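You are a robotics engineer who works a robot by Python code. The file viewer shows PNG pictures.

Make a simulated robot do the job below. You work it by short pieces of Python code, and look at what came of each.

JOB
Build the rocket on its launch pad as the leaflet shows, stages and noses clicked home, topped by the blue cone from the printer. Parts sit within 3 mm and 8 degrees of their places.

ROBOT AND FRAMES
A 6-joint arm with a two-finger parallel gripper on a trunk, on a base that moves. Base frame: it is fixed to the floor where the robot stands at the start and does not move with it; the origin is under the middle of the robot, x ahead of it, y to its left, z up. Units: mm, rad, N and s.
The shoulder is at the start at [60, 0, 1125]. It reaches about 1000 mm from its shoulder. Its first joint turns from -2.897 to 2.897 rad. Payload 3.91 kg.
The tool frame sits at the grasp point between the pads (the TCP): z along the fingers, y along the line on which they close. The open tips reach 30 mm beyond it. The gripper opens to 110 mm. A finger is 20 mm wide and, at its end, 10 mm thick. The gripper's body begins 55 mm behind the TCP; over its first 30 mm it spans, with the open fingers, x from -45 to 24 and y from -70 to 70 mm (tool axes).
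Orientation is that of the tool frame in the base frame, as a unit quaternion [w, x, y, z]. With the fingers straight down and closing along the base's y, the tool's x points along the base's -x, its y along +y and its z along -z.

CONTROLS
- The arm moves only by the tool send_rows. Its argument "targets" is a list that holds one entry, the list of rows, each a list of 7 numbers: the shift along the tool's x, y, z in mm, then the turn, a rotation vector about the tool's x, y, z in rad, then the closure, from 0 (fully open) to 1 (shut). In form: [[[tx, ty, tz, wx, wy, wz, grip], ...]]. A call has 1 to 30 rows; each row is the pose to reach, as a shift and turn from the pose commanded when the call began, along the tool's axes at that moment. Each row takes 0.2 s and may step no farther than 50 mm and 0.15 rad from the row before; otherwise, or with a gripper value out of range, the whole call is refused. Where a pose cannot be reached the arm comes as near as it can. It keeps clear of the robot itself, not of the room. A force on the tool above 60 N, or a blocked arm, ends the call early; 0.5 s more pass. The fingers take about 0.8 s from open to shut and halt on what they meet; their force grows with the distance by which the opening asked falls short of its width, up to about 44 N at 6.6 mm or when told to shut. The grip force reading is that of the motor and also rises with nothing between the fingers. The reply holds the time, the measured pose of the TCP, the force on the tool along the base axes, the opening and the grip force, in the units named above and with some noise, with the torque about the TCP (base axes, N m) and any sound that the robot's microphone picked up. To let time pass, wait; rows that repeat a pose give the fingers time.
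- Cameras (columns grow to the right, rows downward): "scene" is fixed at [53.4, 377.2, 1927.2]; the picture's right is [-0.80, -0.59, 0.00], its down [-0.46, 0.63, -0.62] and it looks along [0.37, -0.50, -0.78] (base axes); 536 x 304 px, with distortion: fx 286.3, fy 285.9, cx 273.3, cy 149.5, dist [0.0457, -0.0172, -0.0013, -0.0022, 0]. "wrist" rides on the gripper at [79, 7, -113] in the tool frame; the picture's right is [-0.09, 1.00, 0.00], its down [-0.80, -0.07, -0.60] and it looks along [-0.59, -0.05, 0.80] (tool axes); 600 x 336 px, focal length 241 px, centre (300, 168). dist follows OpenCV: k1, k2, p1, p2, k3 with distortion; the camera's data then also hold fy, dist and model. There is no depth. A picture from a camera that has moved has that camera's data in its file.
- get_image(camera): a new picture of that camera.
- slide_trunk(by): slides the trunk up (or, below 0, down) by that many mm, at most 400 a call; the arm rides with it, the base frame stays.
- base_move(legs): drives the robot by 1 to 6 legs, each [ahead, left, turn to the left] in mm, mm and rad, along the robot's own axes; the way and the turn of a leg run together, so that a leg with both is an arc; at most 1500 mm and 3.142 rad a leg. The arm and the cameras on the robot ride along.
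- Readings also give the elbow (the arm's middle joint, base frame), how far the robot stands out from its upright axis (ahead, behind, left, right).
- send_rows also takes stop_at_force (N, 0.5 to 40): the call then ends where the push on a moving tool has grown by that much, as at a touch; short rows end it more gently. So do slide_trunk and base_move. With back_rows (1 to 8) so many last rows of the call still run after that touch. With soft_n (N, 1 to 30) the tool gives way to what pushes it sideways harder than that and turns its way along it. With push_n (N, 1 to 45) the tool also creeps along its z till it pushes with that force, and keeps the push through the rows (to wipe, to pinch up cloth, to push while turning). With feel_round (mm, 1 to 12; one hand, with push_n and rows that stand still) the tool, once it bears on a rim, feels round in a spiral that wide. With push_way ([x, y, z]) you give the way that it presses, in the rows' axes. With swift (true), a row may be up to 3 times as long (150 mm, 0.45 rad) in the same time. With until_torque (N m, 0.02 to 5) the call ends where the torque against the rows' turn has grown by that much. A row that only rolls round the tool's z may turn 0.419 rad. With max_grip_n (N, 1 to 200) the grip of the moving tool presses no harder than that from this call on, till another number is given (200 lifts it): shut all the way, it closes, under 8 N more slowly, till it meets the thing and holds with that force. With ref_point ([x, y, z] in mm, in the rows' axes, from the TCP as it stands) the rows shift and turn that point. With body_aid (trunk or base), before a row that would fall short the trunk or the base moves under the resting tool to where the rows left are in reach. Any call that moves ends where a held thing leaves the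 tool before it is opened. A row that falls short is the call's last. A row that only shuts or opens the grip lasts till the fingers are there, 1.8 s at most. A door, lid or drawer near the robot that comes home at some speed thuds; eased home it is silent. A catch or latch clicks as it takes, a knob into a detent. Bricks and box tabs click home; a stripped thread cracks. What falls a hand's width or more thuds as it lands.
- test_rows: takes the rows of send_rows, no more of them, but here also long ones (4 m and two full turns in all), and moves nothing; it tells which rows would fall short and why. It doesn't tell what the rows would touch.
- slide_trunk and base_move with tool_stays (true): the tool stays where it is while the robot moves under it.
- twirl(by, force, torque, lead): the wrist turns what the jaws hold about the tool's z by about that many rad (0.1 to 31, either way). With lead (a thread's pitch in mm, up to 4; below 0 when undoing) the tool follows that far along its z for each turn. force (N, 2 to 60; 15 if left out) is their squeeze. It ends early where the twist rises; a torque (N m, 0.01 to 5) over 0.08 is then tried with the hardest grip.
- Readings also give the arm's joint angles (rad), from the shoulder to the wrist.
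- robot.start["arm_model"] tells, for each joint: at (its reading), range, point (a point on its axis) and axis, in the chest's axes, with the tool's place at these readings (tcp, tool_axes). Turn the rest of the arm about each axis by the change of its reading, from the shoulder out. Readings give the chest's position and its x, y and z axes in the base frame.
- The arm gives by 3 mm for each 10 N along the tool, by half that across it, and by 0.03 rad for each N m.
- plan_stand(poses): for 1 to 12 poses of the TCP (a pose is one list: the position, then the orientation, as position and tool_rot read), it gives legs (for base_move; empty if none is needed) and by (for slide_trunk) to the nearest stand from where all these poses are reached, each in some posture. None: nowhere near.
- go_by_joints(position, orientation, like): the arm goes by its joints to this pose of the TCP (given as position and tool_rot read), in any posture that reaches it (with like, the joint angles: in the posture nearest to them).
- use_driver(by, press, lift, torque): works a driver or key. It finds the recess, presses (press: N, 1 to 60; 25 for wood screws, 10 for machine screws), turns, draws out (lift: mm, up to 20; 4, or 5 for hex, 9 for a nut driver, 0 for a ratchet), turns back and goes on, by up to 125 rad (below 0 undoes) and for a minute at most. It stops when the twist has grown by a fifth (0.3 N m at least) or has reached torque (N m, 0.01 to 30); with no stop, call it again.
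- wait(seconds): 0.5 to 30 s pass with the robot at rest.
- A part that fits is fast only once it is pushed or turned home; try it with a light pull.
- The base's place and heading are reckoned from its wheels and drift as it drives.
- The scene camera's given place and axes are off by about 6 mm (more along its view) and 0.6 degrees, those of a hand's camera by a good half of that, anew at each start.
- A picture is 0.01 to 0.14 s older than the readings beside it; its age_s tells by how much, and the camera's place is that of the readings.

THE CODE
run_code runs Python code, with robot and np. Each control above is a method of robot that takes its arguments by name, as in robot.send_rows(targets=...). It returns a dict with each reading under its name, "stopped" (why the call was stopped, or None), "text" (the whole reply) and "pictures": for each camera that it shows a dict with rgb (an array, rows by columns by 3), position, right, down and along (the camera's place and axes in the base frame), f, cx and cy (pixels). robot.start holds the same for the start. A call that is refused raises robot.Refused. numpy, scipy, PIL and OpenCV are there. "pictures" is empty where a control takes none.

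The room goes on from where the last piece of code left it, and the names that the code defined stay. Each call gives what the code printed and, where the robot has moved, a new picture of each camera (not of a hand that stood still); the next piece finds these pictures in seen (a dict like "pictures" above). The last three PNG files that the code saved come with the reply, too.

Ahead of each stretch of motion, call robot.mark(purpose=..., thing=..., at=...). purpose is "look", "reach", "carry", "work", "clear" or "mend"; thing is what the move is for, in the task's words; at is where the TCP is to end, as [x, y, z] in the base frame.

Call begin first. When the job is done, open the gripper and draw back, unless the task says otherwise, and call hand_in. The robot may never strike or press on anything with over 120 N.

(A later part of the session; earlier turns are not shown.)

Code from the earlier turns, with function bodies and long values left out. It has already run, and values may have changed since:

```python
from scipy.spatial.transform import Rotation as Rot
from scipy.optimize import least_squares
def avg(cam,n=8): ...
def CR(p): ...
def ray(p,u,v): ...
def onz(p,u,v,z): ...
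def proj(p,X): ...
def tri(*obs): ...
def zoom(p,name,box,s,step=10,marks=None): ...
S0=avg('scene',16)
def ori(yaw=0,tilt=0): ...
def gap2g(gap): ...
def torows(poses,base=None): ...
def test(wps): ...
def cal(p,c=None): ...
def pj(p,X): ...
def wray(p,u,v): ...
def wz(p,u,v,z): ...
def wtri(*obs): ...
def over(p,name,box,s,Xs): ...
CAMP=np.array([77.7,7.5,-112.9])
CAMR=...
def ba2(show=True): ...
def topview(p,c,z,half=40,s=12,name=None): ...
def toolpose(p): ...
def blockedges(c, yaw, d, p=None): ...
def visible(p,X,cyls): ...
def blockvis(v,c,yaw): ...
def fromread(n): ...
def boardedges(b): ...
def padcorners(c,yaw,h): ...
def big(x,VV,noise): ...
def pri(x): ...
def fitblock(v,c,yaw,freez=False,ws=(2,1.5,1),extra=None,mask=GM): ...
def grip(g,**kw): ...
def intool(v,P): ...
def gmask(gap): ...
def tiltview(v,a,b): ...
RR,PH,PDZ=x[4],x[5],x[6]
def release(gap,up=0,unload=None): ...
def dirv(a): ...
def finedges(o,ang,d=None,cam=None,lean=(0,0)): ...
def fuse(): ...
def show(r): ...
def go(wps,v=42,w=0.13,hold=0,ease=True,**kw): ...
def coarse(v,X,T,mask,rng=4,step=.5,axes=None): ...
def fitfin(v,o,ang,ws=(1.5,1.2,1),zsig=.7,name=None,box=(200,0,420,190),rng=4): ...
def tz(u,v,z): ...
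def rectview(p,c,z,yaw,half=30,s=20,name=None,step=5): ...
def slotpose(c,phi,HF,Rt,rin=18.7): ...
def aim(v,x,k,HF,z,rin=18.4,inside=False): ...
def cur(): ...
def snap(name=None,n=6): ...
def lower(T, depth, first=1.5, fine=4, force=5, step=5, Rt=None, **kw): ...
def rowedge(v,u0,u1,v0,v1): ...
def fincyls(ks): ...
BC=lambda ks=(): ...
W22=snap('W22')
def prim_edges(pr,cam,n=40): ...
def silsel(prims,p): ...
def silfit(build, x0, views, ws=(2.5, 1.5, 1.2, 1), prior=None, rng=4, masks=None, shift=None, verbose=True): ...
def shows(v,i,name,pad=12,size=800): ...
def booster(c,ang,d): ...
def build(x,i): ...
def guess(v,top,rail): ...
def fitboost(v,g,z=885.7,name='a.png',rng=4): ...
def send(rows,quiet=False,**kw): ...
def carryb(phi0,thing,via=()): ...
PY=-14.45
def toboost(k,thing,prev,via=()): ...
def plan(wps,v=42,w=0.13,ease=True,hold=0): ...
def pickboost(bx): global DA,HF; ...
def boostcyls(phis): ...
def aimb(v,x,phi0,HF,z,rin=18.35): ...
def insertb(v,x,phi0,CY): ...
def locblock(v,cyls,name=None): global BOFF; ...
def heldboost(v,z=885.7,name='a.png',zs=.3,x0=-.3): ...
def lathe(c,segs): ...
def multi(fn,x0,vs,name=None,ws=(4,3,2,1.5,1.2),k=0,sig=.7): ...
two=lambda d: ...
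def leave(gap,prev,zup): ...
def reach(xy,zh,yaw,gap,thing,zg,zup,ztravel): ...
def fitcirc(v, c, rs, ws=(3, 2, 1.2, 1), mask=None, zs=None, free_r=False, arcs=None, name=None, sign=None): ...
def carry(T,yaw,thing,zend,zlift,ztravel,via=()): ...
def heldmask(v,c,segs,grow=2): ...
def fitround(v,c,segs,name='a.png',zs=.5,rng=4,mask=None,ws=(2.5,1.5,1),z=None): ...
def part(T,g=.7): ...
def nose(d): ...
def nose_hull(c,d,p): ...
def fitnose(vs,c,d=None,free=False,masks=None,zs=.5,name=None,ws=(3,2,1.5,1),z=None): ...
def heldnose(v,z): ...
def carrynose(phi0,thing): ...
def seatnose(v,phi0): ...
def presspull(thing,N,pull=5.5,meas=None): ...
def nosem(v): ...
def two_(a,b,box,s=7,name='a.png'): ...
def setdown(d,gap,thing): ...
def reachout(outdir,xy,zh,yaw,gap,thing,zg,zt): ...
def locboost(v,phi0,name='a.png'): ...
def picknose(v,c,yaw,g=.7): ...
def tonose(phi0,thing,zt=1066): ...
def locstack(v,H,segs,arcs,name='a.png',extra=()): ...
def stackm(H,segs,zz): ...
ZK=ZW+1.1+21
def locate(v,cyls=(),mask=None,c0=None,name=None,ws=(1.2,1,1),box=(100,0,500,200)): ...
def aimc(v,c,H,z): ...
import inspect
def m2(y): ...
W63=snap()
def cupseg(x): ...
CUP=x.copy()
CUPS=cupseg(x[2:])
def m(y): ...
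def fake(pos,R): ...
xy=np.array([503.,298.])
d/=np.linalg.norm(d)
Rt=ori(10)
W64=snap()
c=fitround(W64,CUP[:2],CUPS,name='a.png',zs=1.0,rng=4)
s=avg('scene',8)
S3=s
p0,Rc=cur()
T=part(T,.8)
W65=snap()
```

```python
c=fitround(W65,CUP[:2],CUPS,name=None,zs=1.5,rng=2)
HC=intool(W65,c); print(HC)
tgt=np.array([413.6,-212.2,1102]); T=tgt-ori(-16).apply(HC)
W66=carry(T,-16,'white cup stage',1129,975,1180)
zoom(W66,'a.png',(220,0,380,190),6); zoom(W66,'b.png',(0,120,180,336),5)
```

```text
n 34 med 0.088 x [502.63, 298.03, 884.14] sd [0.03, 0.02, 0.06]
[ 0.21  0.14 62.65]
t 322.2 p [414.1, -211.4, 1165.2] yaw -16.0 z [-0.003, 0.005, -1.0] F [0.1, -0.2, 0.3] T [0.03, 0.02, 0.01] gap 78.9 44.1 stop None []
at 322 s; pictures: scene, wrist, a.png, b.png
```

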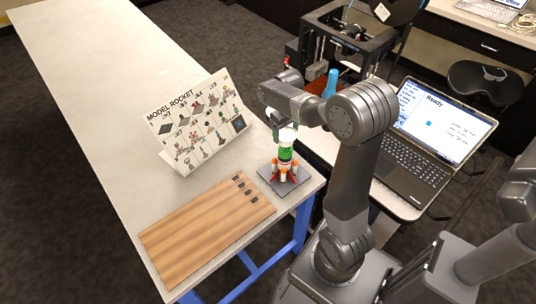

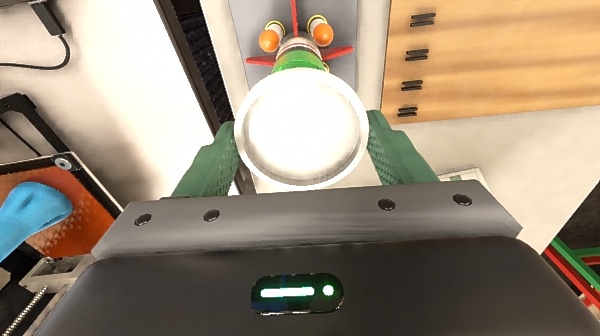

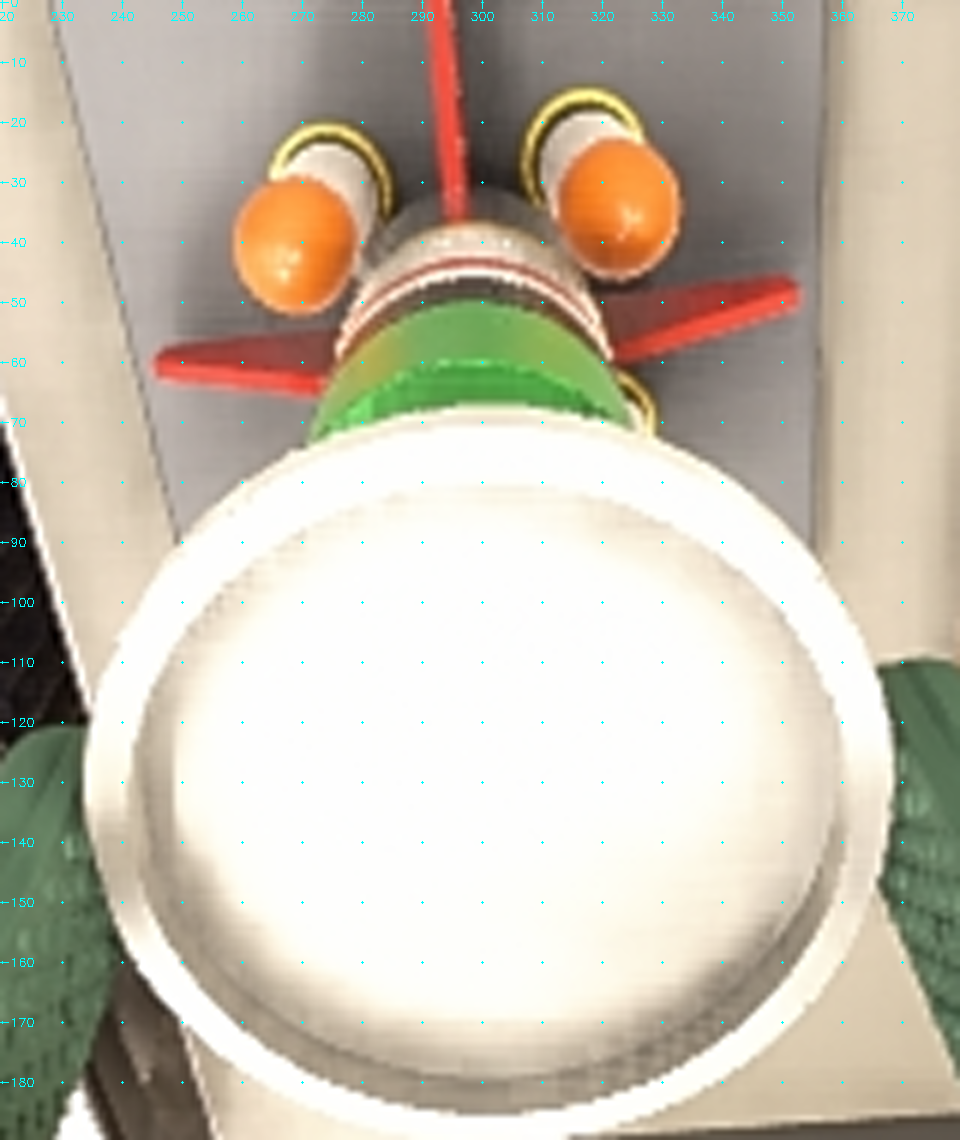

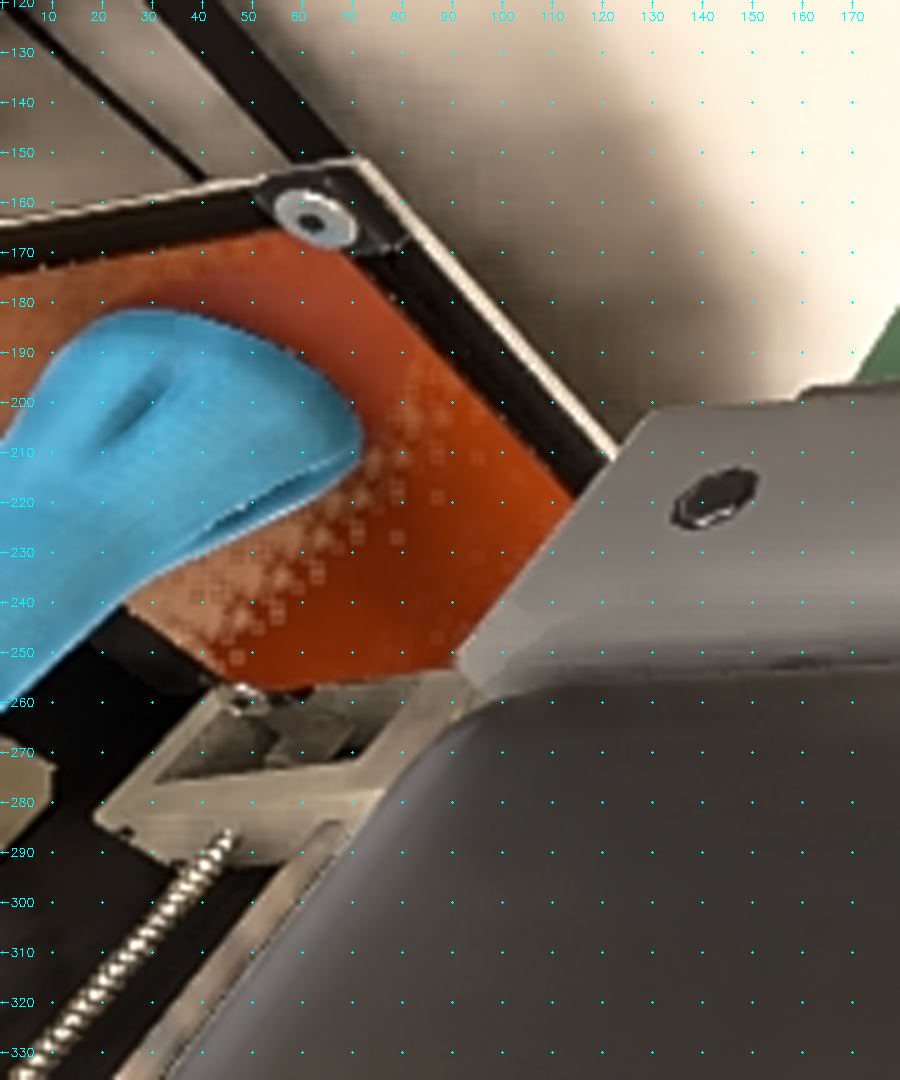

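```python
ARG2=[(27.8,ZK+1.4,50),(27.8,ZK+40,45)]
c=locstack(W66,HC,CUPS,ARG2,name='a.png'); print(c,W66['tcp']+W66['R'].apply(HC))
c_=fitround(W66,W66['tcp']+W66['R'].apply(HC),CUPS,name=None,zs=1.5,rng=1,z=(W66['tcp']+W66['R'].apply(HC))[2]); print(intool(W66,c_))
```

```text
n 150 med 0.122 x [414.908, -213.234, 893.553, -14.583, 0.042, 0.051] sd [0.154, 0.155, 0.252, 0.048, 0.545, 0.55]
n 48 med 0.297 x [414.004, -212.571] sd [0.096, 0.183]
vs pad [-0.9   0.66]
[ 414.   -212.57  893.55] [ 413.81 -210.87 1102.51]
n 31 med 0.118 x [414.16, -211.27, 1102.16] sd [0.04, 0.03, 0.09]
[-0.24 -0.15 63.  ]
at 322 s; pictures: a.png
```

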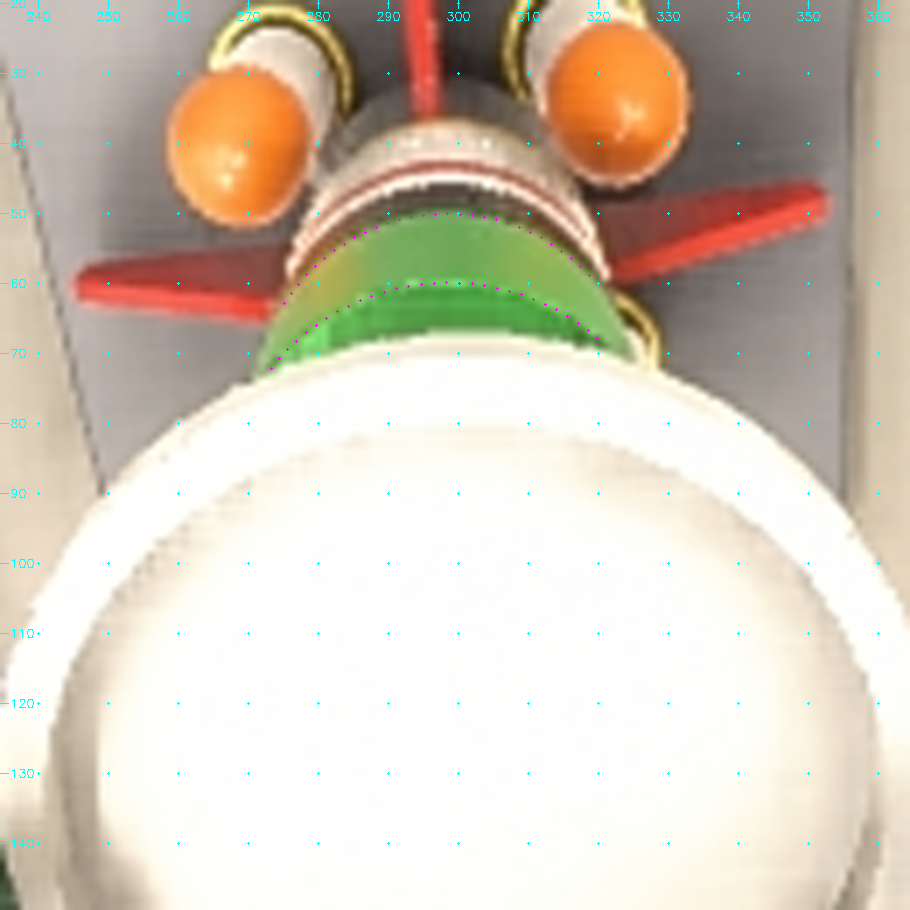

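```python
HC=np.array([0.0,0.0,62.8])
T=aimc(W66,c,HC,ZK+52.9+3.5)
r=go([(part(T,.8),)],v=12,stop_at_force=4)
W67=snap(); c=locstack(W67,HC,CUPS,ARG2,name='a.png'); print(c,W67['tcp']+W67['R'].apply(HC))
```

```text
shift [  0.03  -1.51 -16.81]
t 323.2 p [413.3, -212.1, 1148.2] yaw -15.9 z [-0.003, 0.004, -1.0] F [-0.7, 0.8, -0.2] T [0.01, 0.01, 0.02] gap 78.9 43.9 stop None []
n 148 med 0.096 x [414.054, -213.099, 892.848, -14.511, 0.052, 0.074] sd [0.113, 0.114, 0.174, 0.037, 0.426, 0.431]
n 29 med 0.084 x [413.0, -212.163] sd [0.026, 0.045]
vs pad [-1.05  0.94]
[ 413.   -212.16  892.85] [ 413.18 -211.8  1085.42]
at 323 s; pictures: scene, wrist, a.png
```

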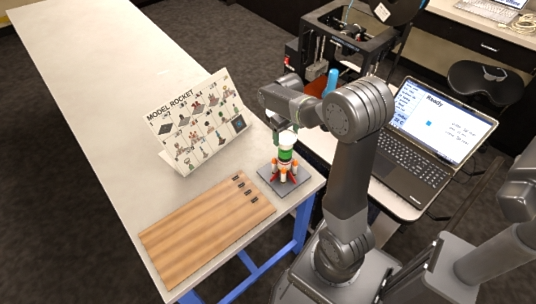

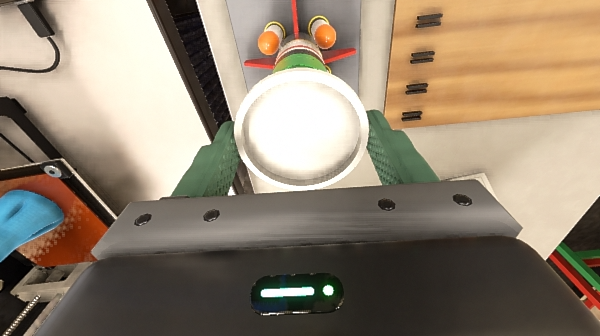

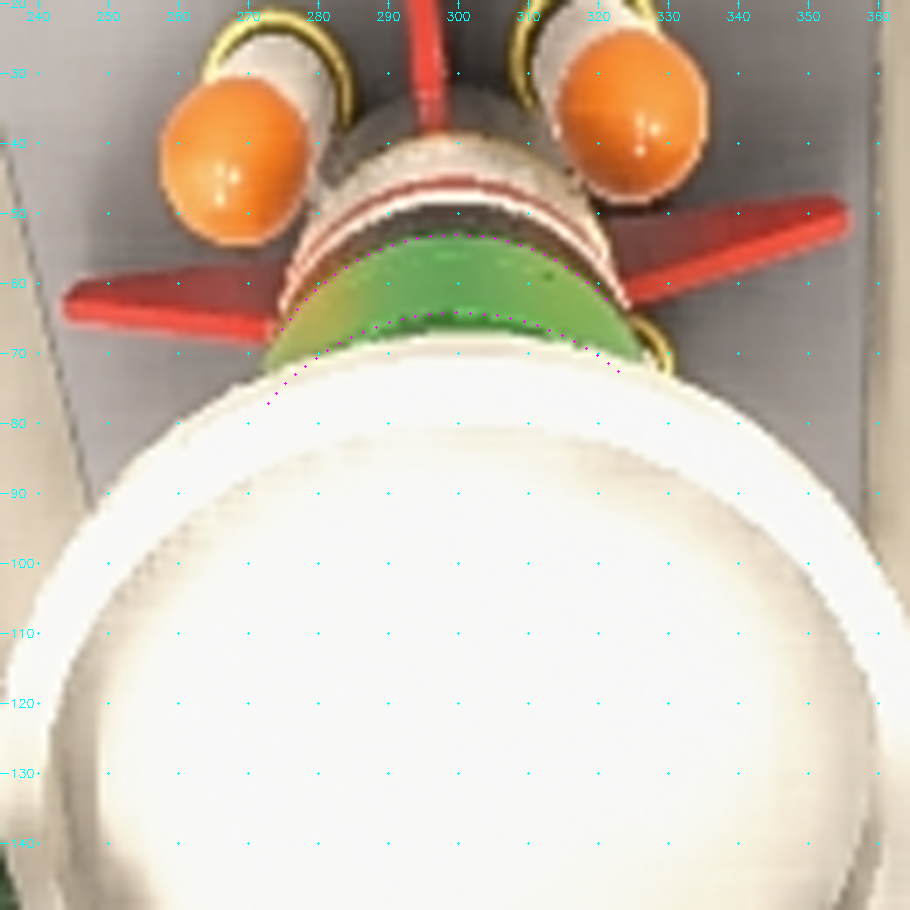

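```python
T=aimc(W67,c,HC,ZK+52.9+3.5)
r=lower(part(T,.7),22,first=1,fine=4.5,force=6,step=3)
W68=snap(); mC=stackm(HC,CUPS,ZK+40); print(mC(W68)); zoom(W68,'a.png',(220,0,380,190),5)
```

```text
shift [-0.18 -0.36 -0.57]
t 325.1 p [411.8, -213.3, 1143.1] yaw -15.9 z [-0.003, 0.005, -1.0] F [1.3, 0.1, -0.3] T [0.01, -0.02, -0.01] gap 78.9 43.6 stop stopped in row 7: the force on the tool changed by as much as was asked; the commanded pose now lies on the row's line, as far along as the tool got []
n 143 med 0.114 x [413.592, -213.201, 892.98, -14.442, -0.165, 0.205] sd [0.136, 0.137, 0.197, 0.047, 0.517, 0.529]
11.743021546065307
at 325 s; pictures: scene, wrist, a.png
```

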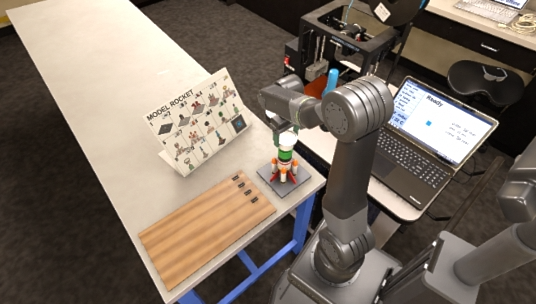

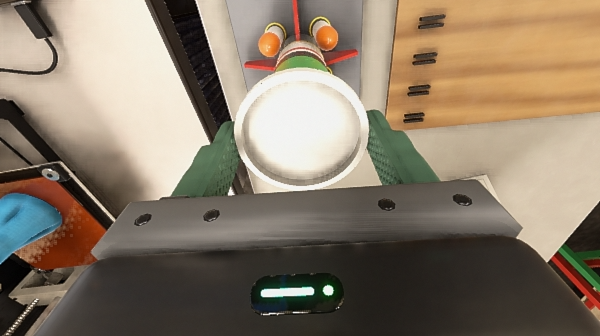

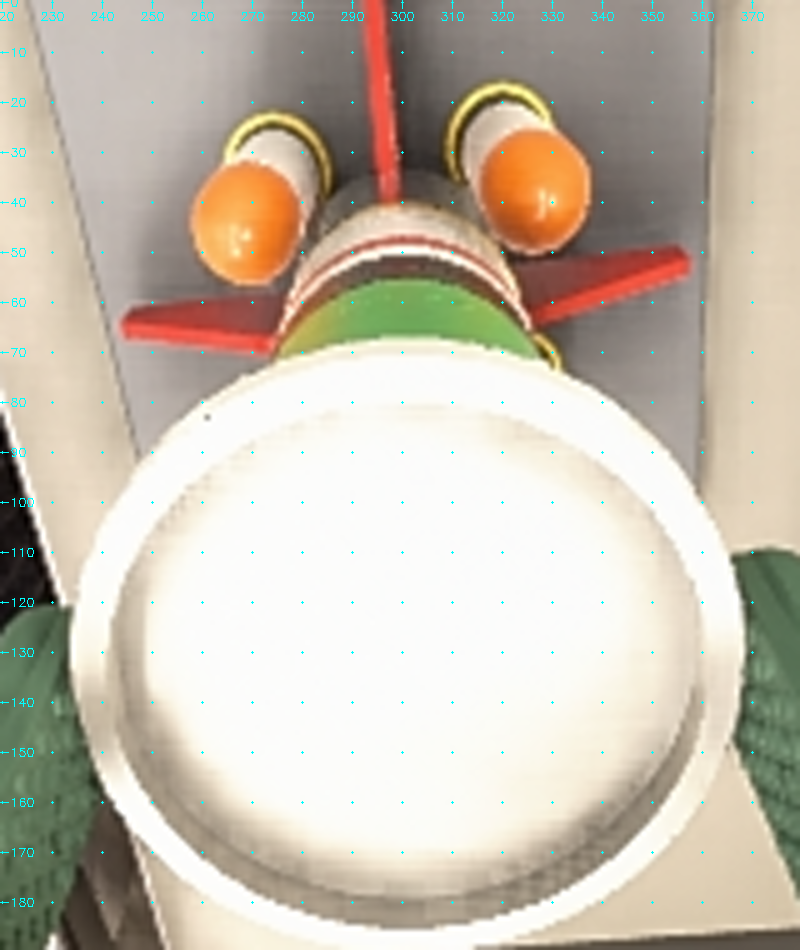

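```python
ARG3=[(28.1,107.6,50),(27.8,114.6,50),(27.8,ZK+1.4,55)]
for v in (W67,W68):
    c=locstack(v,HC,CUPS,ARG3,name='a.png'); b=v['tcp']+v['R'].apply(HC); print(c,b,(c-b)[:2])
    c_=fitround(v,b,CUPS,name=None,zs=1.5,rng=1,z=b[2]); print(intool(v,c_))
print(cur()[0])
```

```text
n 148 med 0.096 x [414.054, -213.099, 892.848, -14.511, 0.052, 0.074] sd [0.113, 0.114, 0.174, 0.037, 0.426, 0.431]
n 78 med 0.201 x [413.21, -212.349] sd [0.049, 0.091]
vs pad [-0.84  0.75]
[ 413.21 -212.35  892.85] [ 413.18 -211.8  1085.42] [ 0.03 -0.55]
n 33 med 0.09 x [413.35, -211.98, 1085.21] sd [0.03, 0.02, 0.06]
[-0.21 -0.13 63.  ]
n 143 med 0.114 x [413.592, -213.201, 892.98, -14.442, -0.165, 0.205] sd [0.136, 0.137, 0.197, 0.047, 0.517, 0.529]
n 81 med 0.185 x [412.842, -212.546] sd [0.044, 0.078]
vs pad [-0.75  0.66]
[ 412.84 -212.55  892.98] [ 411.64 -212.99 1080.32] [1.2  0.45]
n 33 med 0.139 x [411.77, -213.22, 1080.18] sd [0.05, 0.04, 0.1]
[-0.19 -0.19 62.94]
[ 411.82 -213.3  1143.12]
at 325 s; pictures: a.png
```

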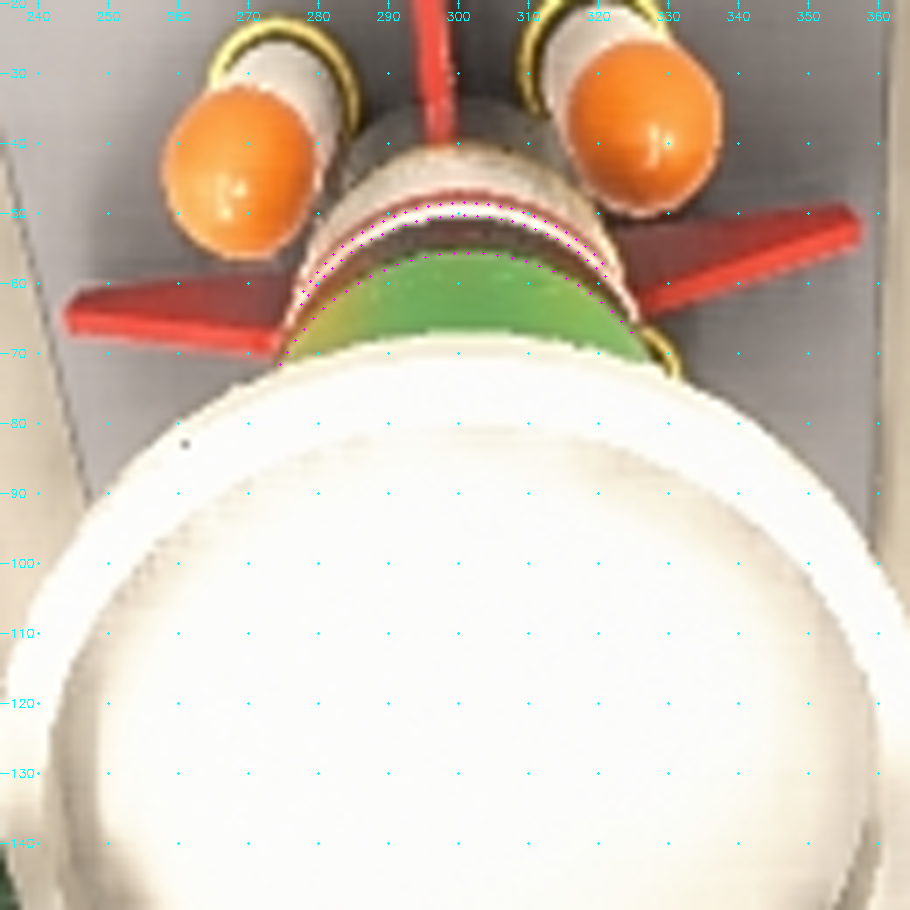

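```python
p0,Rc=cur(); Tn=p0+[1.15,.55,0]
robot.mark(purpose='work',thing='white cup stage',at=[Tn[0],Tn[1],1131])
poses=[(Tn+[0,0,z],Rc,1) for z in (.8,.5,-1,-2.5,-4,-7,-10,-13,-16)]
r=send(torows(poses),stop_at_force=6)
W69=snap(); print(mC(W69)); zoom(W69,'a.png',(220,0,380,190),5)
```

```text
t 327.6 p [414.7, -213.0, 1130.3] yaw -16.0 z [-0.001, 0.002, -1.0] F [-0.2, -0.7, -0.6] T [-0.16, -0.02, 0.03] gap 78.9 43.9 stop stopped in row 9: the force on the tool changed by as much as was asked; the commanded pose now lies on the row's line, as far along as the tool got ['heard: snap']
n 148 med 0.111 x [415.04, -212.655, 892.65, -14.566, -0.176, 0.236] sd [0.127, 0.127, 0.174, 0.041, 0.505, 0.522]
-0.7133025111052973
at 328 s; pictures: scene, wrist, a.png
```

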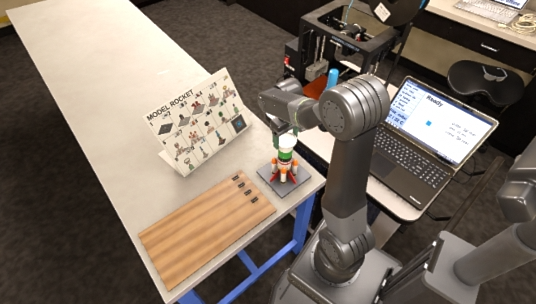

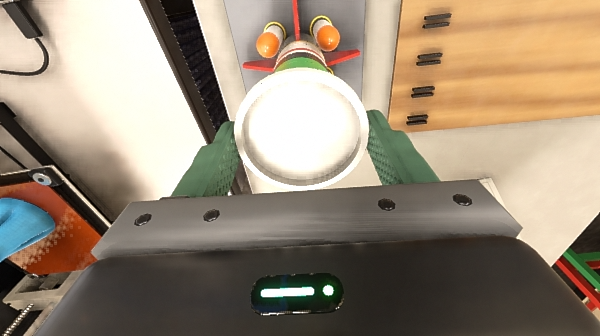

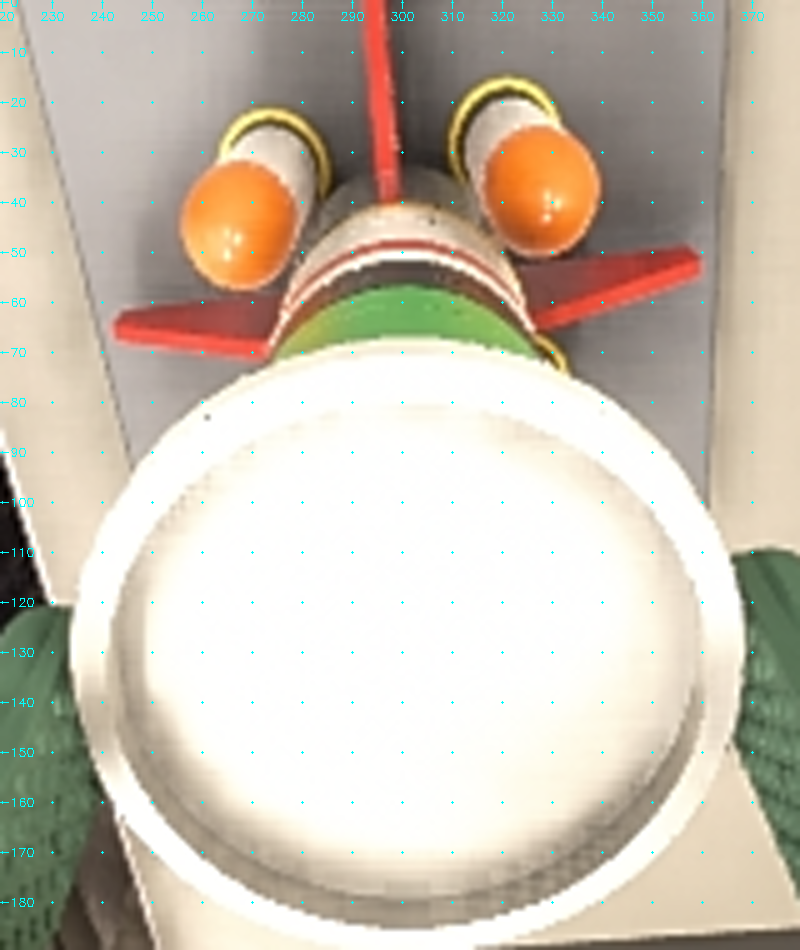

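```python
p0,_=cur(); robot.mark(purpose='work',thing='white cup stage',at=(p0+[0,0,4]).tolist())
r=send([[0,0,-2,0,0,0,1]]+[[0,0,-4.5,0,0,0,1]]*3); W70=snap(); print(mC(W70))
two_(W69,W70,(235,0,365,100),6,'a.png')
```

```text
t 328.6 p [413.8, -213.7, 1134.0] yaw -16.0 z [-0.001, 0.002, -1.0] F [0.4, -0.8, -3.4] T [-0.09, -0.05, -0.01] gap 78.9 44.0 stop None ['mean force: [0.3, -0.24, -3.33]']
n 152 med 0.122 x [414.254, -213.309, 892.606, -14.477, -0.076, 0.218] sd [0.141, 0.139, 0.19, 0.044, 0.543, 0.568]
3.014603924932686
at 329 s; pictures: scene, wrist, a.png
```

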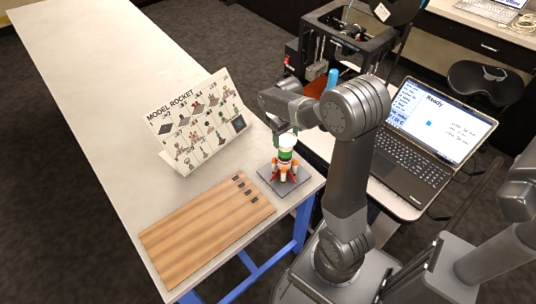

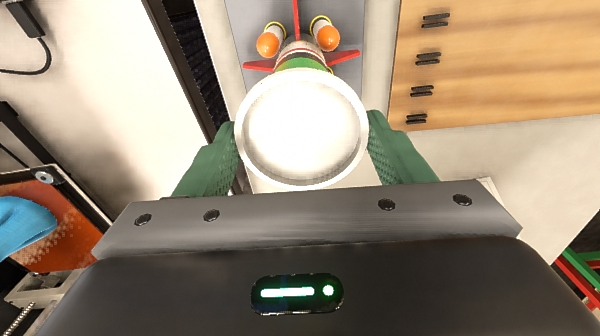

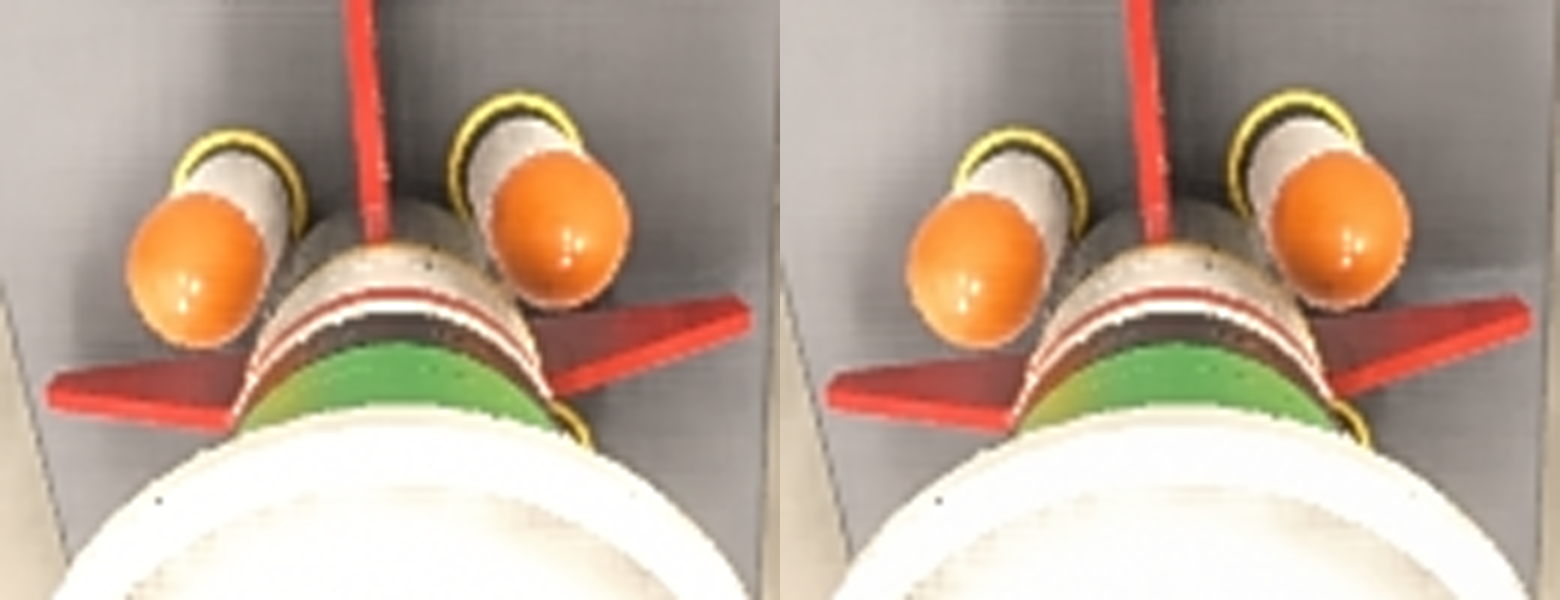

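```python
p0,_=cur(); robot.mark(purpose='work',thing='white cup stage',at=(p0-[0,0,4]).tolist())
r=send([[0,0,z,0,0,0,1] for z in(1.5,3,4.5,6,7.5)],stop_at_force=6)
W71=snap(); print(mC(W71))
zoom(W66,'a.png',(0,60,180,336),4)
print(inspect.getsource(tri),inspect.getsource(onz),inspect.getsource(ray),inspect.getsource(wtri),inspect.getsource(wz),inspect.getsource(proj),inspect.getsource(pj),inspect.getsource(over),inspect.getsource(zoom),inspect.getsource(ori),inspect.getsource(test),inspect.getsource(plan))
```

```text
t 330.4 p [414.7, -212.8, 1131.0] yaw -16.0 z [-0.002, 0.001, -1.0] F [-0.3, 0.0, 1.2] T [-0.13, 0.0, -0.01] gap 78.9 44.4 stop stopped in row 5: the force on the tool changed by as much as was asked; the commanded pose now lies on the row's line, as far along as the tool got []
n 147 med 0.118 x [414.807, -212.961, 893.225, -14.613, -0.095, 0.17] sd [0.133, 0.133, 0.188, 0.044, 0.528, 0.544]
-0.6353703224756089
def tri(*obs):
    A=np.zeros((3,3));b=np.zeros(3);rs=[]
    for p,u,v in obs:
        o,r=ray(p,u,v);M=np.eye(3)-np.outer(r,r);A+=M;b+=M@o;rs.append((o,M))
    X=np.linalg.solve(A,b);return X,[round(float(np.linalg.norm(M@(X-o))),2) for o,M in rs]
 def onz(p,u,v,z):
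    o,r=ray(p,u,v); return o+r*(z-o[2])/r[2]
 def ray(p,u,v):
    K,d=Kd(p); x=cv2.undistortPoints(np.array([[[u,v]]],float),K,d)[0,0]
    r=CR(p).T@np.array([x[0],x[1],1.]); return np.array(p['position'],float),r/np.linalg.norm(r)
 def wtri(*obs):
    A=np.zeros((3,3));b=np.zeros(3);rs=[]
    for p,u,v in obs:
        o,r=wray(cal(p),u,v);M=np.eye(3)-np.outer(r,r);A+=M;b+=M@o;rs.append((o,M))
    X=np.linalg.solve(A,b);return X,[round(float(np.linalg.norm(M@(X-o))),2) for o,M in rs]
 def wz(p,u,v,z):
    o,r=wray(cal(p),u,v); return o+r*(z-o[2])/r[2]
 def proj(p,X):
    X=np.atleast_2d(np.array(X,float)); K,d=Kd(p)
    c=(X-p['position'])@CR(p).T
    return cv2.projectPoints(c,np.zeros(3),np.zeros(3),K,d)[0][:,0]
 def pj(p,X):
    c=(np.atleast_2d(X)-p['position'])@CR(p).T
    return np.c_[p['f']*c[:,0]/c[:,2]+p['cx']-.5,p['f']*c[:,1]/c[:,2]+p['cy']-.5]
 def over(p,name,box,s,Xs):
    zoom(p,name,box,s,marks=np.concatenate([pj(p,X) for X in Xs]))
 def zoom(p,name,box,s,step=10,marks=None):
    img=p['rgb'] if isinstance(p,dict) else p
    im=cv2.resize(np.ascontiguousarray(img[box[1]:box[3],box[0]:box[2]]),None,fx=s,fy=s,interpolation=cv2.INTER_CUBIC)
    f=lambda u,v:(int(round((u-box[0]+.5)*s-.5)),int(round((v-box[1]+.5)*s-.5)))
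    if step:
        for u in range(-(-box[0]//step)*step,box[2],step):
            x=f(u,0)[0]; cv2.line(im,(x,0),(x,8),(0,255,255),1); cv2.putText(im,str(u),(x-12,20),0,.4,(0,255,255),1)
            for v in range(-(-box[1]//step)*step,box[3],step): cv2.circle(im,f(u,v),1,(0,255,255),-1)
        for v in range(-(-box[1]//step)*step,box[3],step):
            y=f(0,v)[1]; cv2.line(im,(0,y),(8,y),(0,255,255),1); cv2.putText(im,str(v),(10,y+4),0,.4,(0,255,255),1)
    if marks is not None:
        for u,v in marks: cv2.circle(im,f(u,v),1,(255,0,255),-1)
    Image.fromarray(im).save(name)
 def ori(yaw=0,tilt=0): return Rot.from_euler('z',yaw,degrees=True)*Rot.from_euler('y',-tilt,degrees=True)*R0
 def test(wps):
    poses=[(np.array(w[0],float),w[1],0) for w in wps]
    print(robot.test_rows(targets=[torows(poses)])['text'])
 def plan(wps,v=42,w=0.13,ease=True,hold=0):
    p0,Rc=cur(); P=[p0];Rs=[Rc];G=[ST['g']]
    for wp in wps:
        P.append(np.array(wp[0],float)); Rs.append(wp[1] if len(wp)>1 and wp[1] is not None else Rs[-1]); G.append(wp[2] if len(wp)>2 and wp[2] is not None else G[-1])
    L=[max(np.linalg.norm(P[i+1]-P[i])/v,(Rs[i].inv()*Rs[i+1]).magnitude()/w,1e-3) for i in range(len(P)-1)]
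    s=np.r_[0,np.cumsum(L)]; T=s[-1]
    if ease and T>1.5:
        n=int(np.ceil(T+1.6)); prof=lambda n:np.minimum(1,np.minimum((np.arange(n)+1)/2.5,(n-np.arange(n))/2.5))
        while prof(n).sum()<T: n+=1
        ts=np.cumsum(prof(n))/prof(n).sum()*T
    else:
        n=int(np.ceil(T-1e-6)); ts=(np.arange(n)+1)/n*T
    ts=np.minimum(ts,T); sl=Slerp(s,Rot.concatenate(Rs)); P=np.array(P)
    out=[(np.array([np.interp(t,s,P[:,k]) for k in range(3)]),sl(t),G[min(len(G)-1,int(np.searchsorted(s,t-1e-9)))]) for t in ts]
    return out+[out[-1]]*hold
at 330 s; pictures: scene, wrist, a.png
```

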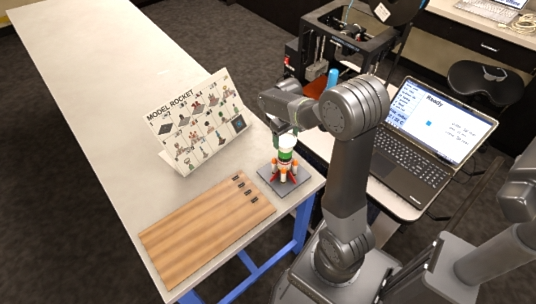

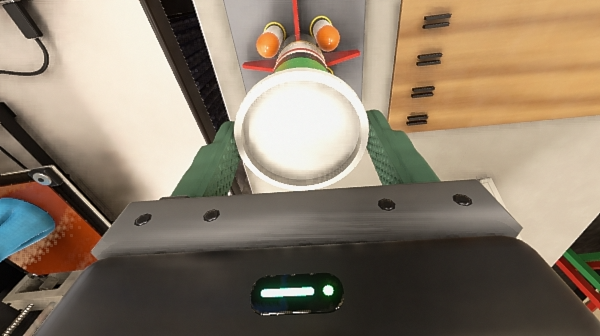

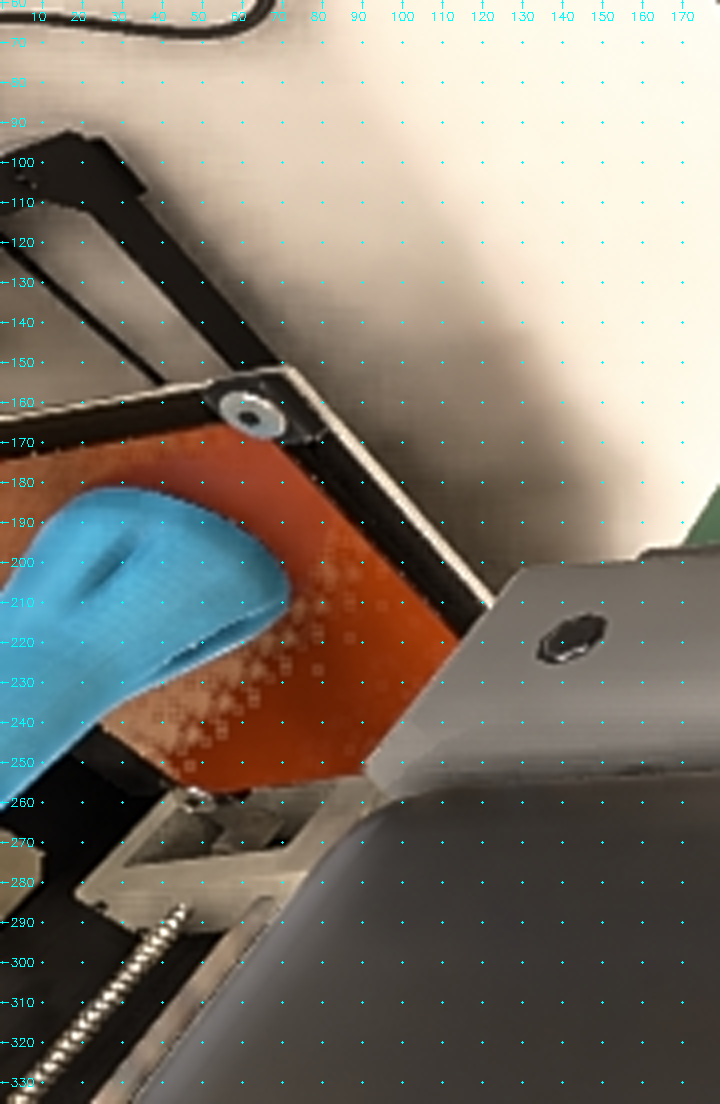

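```python
zoom(S3,'a.png',(245,125,325,205),11); zoom(S0,'b.png',(125,160,285,300),6)
print(proj(S3,[[413.5,-212,1094.6],[503,298,932.5],[413.5,-211.5,892]]))
```

```text
[[289.16 143.89]
 [180.65 254.88]
 [287.06 173.76]]
at 330 s; pictures: a.png, b.png
```

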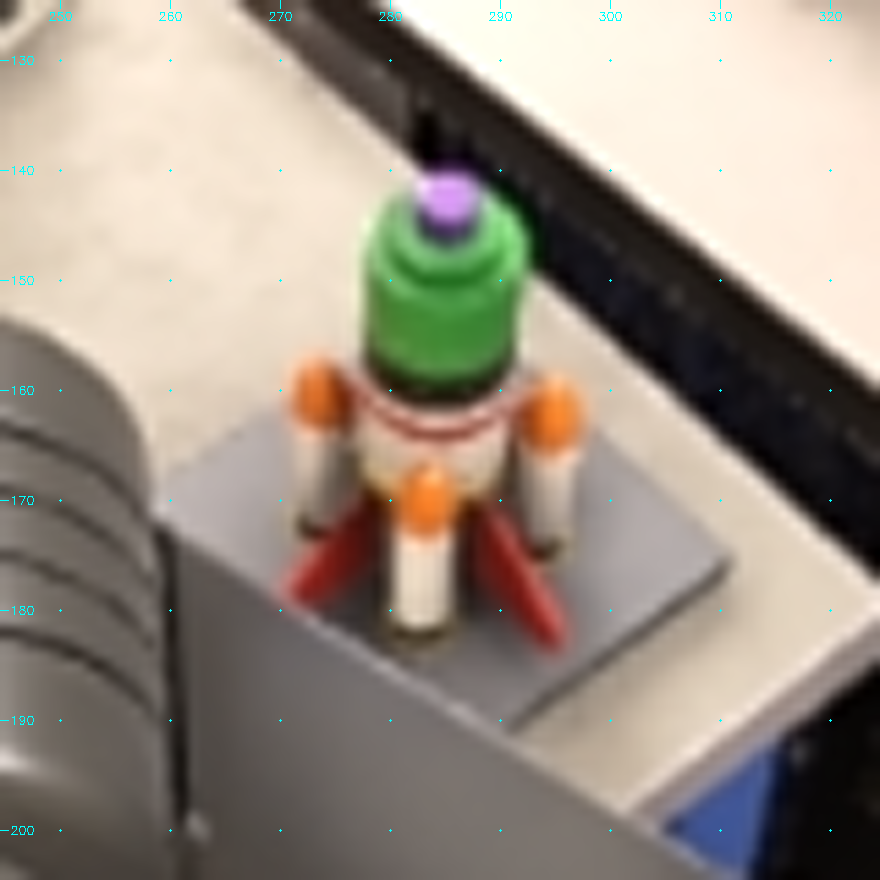

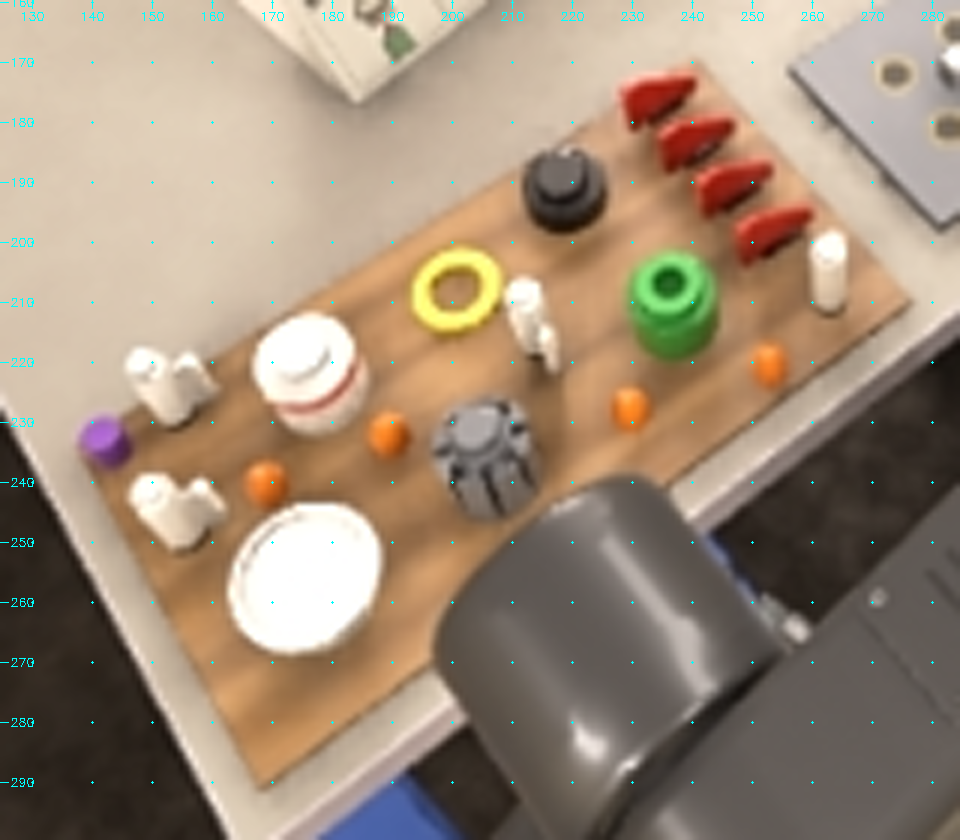

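```python
K4=padcorners(np.array([414,-212,892.5])-[0,0,PDZ],PY,PH); print(np.round(K4,1),proj(S3,K4).round(1))
zoom(S0,'a.png',(250,140,320,205),12)
zoom(S3,'b.png',(285,55,375,130),12)
```

```text
[[ 311.1 -272.7  891.8]
 [ 353.3 -109.1  891.8]
 [ 516.9 -151.3  891.8]
 [ 474.7 -314.9  891.8]] [[314.8 176. ]
 [284.9 198.1]
 [259.6 171.3]
 [288.9 152. ]]
at 330 s; pictures: a.png, b.png
```

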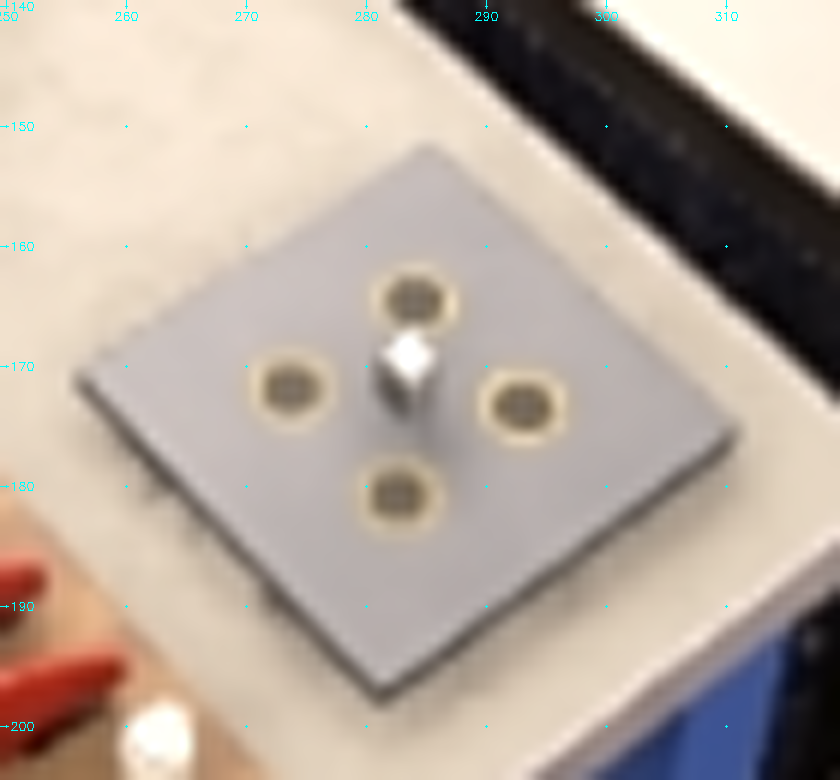

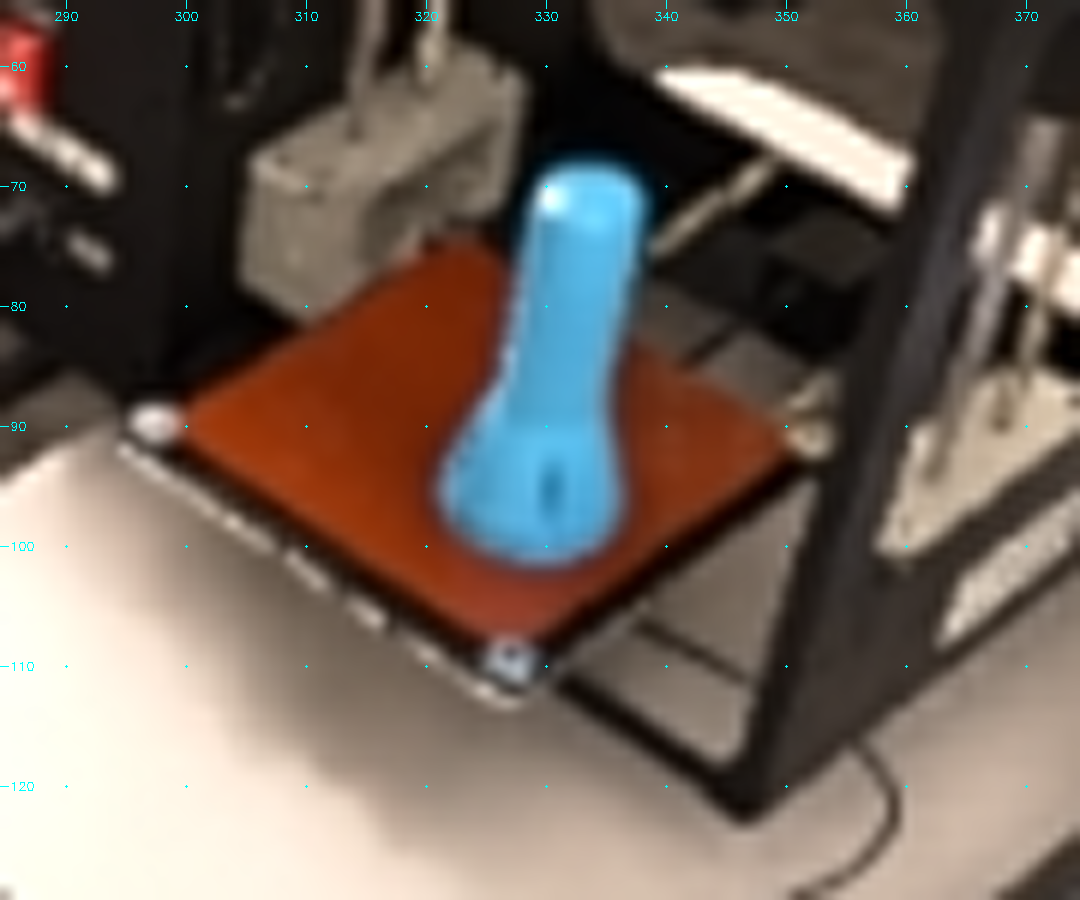

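```python
P3=np.r_[K4,[[413.3,-212.2,1094.8],[503,298,932]]]; U=np.array([[311.1,175.3],[281.2,197.3],[255.7,170.7],[285.2,151.2],[285.1,142.6],[175.4,255.8]])
def scal(x):
    q=dict(S3); M=CR(S3); U_,_,Vt=np.linalg.svd(M); M=U_@Vt; q['position']=np.array(S3['position'])+x[:3]; q['right'],q['down'],q['along']=Rot.from_rotvec(x[3:]).as_matrix()@M; return q
s=least_squares(lambda x:np.r_[((proj(scal(x),P3)-U)/.3).ravel(),x[:3]/6,x[3:]/.01],np.zeros(6)); print(s.x.round(4),(proj(scal(s.x),P3)-U).round(2))
SC=scal(s.x)
def mix(su,*ws):
    A=np.zeros((3,3));b=np.zeros(3);rs=[]
    for o,r in [ray(SC,*su)]+[wray(cal(w),u,v) for w,u,v in ws]:
        M=np.eye(3)-np.outer(r,r);A+=M;b+=M@o;rs.append((o,M))
    X=np.linalg.solve(A,b);return X.round(1),[round(float(np.linalg.norm(M@(X-o))),2) for o,M in rs]
print('washer',mix((326.8,109.3),(W66,62.5,163.7)))
print('foot',mix((346.5,123),(W66,18,92)))
print('rear washer',mix((322.5,73.8),(W66,48.5,259)))
print('mark',mix((330.3,95),(W66,27,201)))
```

```text
[-1.7  -5.61 -9.38  0.   -0.01 -0.  ] [[ 0.02 -0.14]
 [-0.08  0.19]
 [-0.07  0.01]
 [-0.1  -0.04]
 [ 0.09  0.17]
 [ 0.13 -0.14]]
washer (array([ 407.3, -541.9, 1015.7]), [0.04, 0.04])
foot (array([ 314.8, -585.2,  946.3]), [0.19, 0.19])
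rear washer (array([ 550.7, -750.5, 1019.7]), [0.6, 0.6])
mark (array([ 430.1, -609. , 1039.9]), [1.02, 1.02])
at 330 s; pictures: none, as the robot has not moved
```

```python
for n,u in dict(FR=(326.8,109.3),FL=(297.3,89.7),RR=(352,91),RL=(322.5,73.8),base=(328.7,95.7)).items(): print(n,onz(SC,*u,1015.5).round(1))
def vert(u,xy):
    o,r=ray(SC,*u); t=np.dot(np.array(xy)-o[:2],r[:2])/np.dot(r[:2],r[:2]); return (o+t*r).round(1)
b=onz(SC,328.7,95.7,1014); print('top',vert((333.5,71),b[:2]))
print('frame FR top',vert((368,52),(314.8,-585.2)))
zt=vert((368,52),(314.8,-585.2))[2]
for u in ((368,52),(300.5,17),(400,28),(340,-1)): print(u,onz(SC,*u,zt).round())
zoom(S3,'a.png',(255,0,510,230),4,step=20)
```

```text
FR [ 407.3 -542.1 1015.5]
FL [ 588.8 -577.1 1015.5]
RR [ 371.8 -723.1 1015.5]
RL [ 552.3 -755.7 1015.5]
base [ 445.5 -628.1 1015.5]
top [ 447.4 -629.3 1152.7]
frame FR top [ 314.4 -585.3 1317.9]
(368, 52) [ 314. -585. 1318.]
(300.5, 17) [ 649. -654. 1318.]
(400, 28) [ 281. -811. 1318.]
(340, -1) [ 591. -894. 1318.]
at 330 s; pictures: a.png
```

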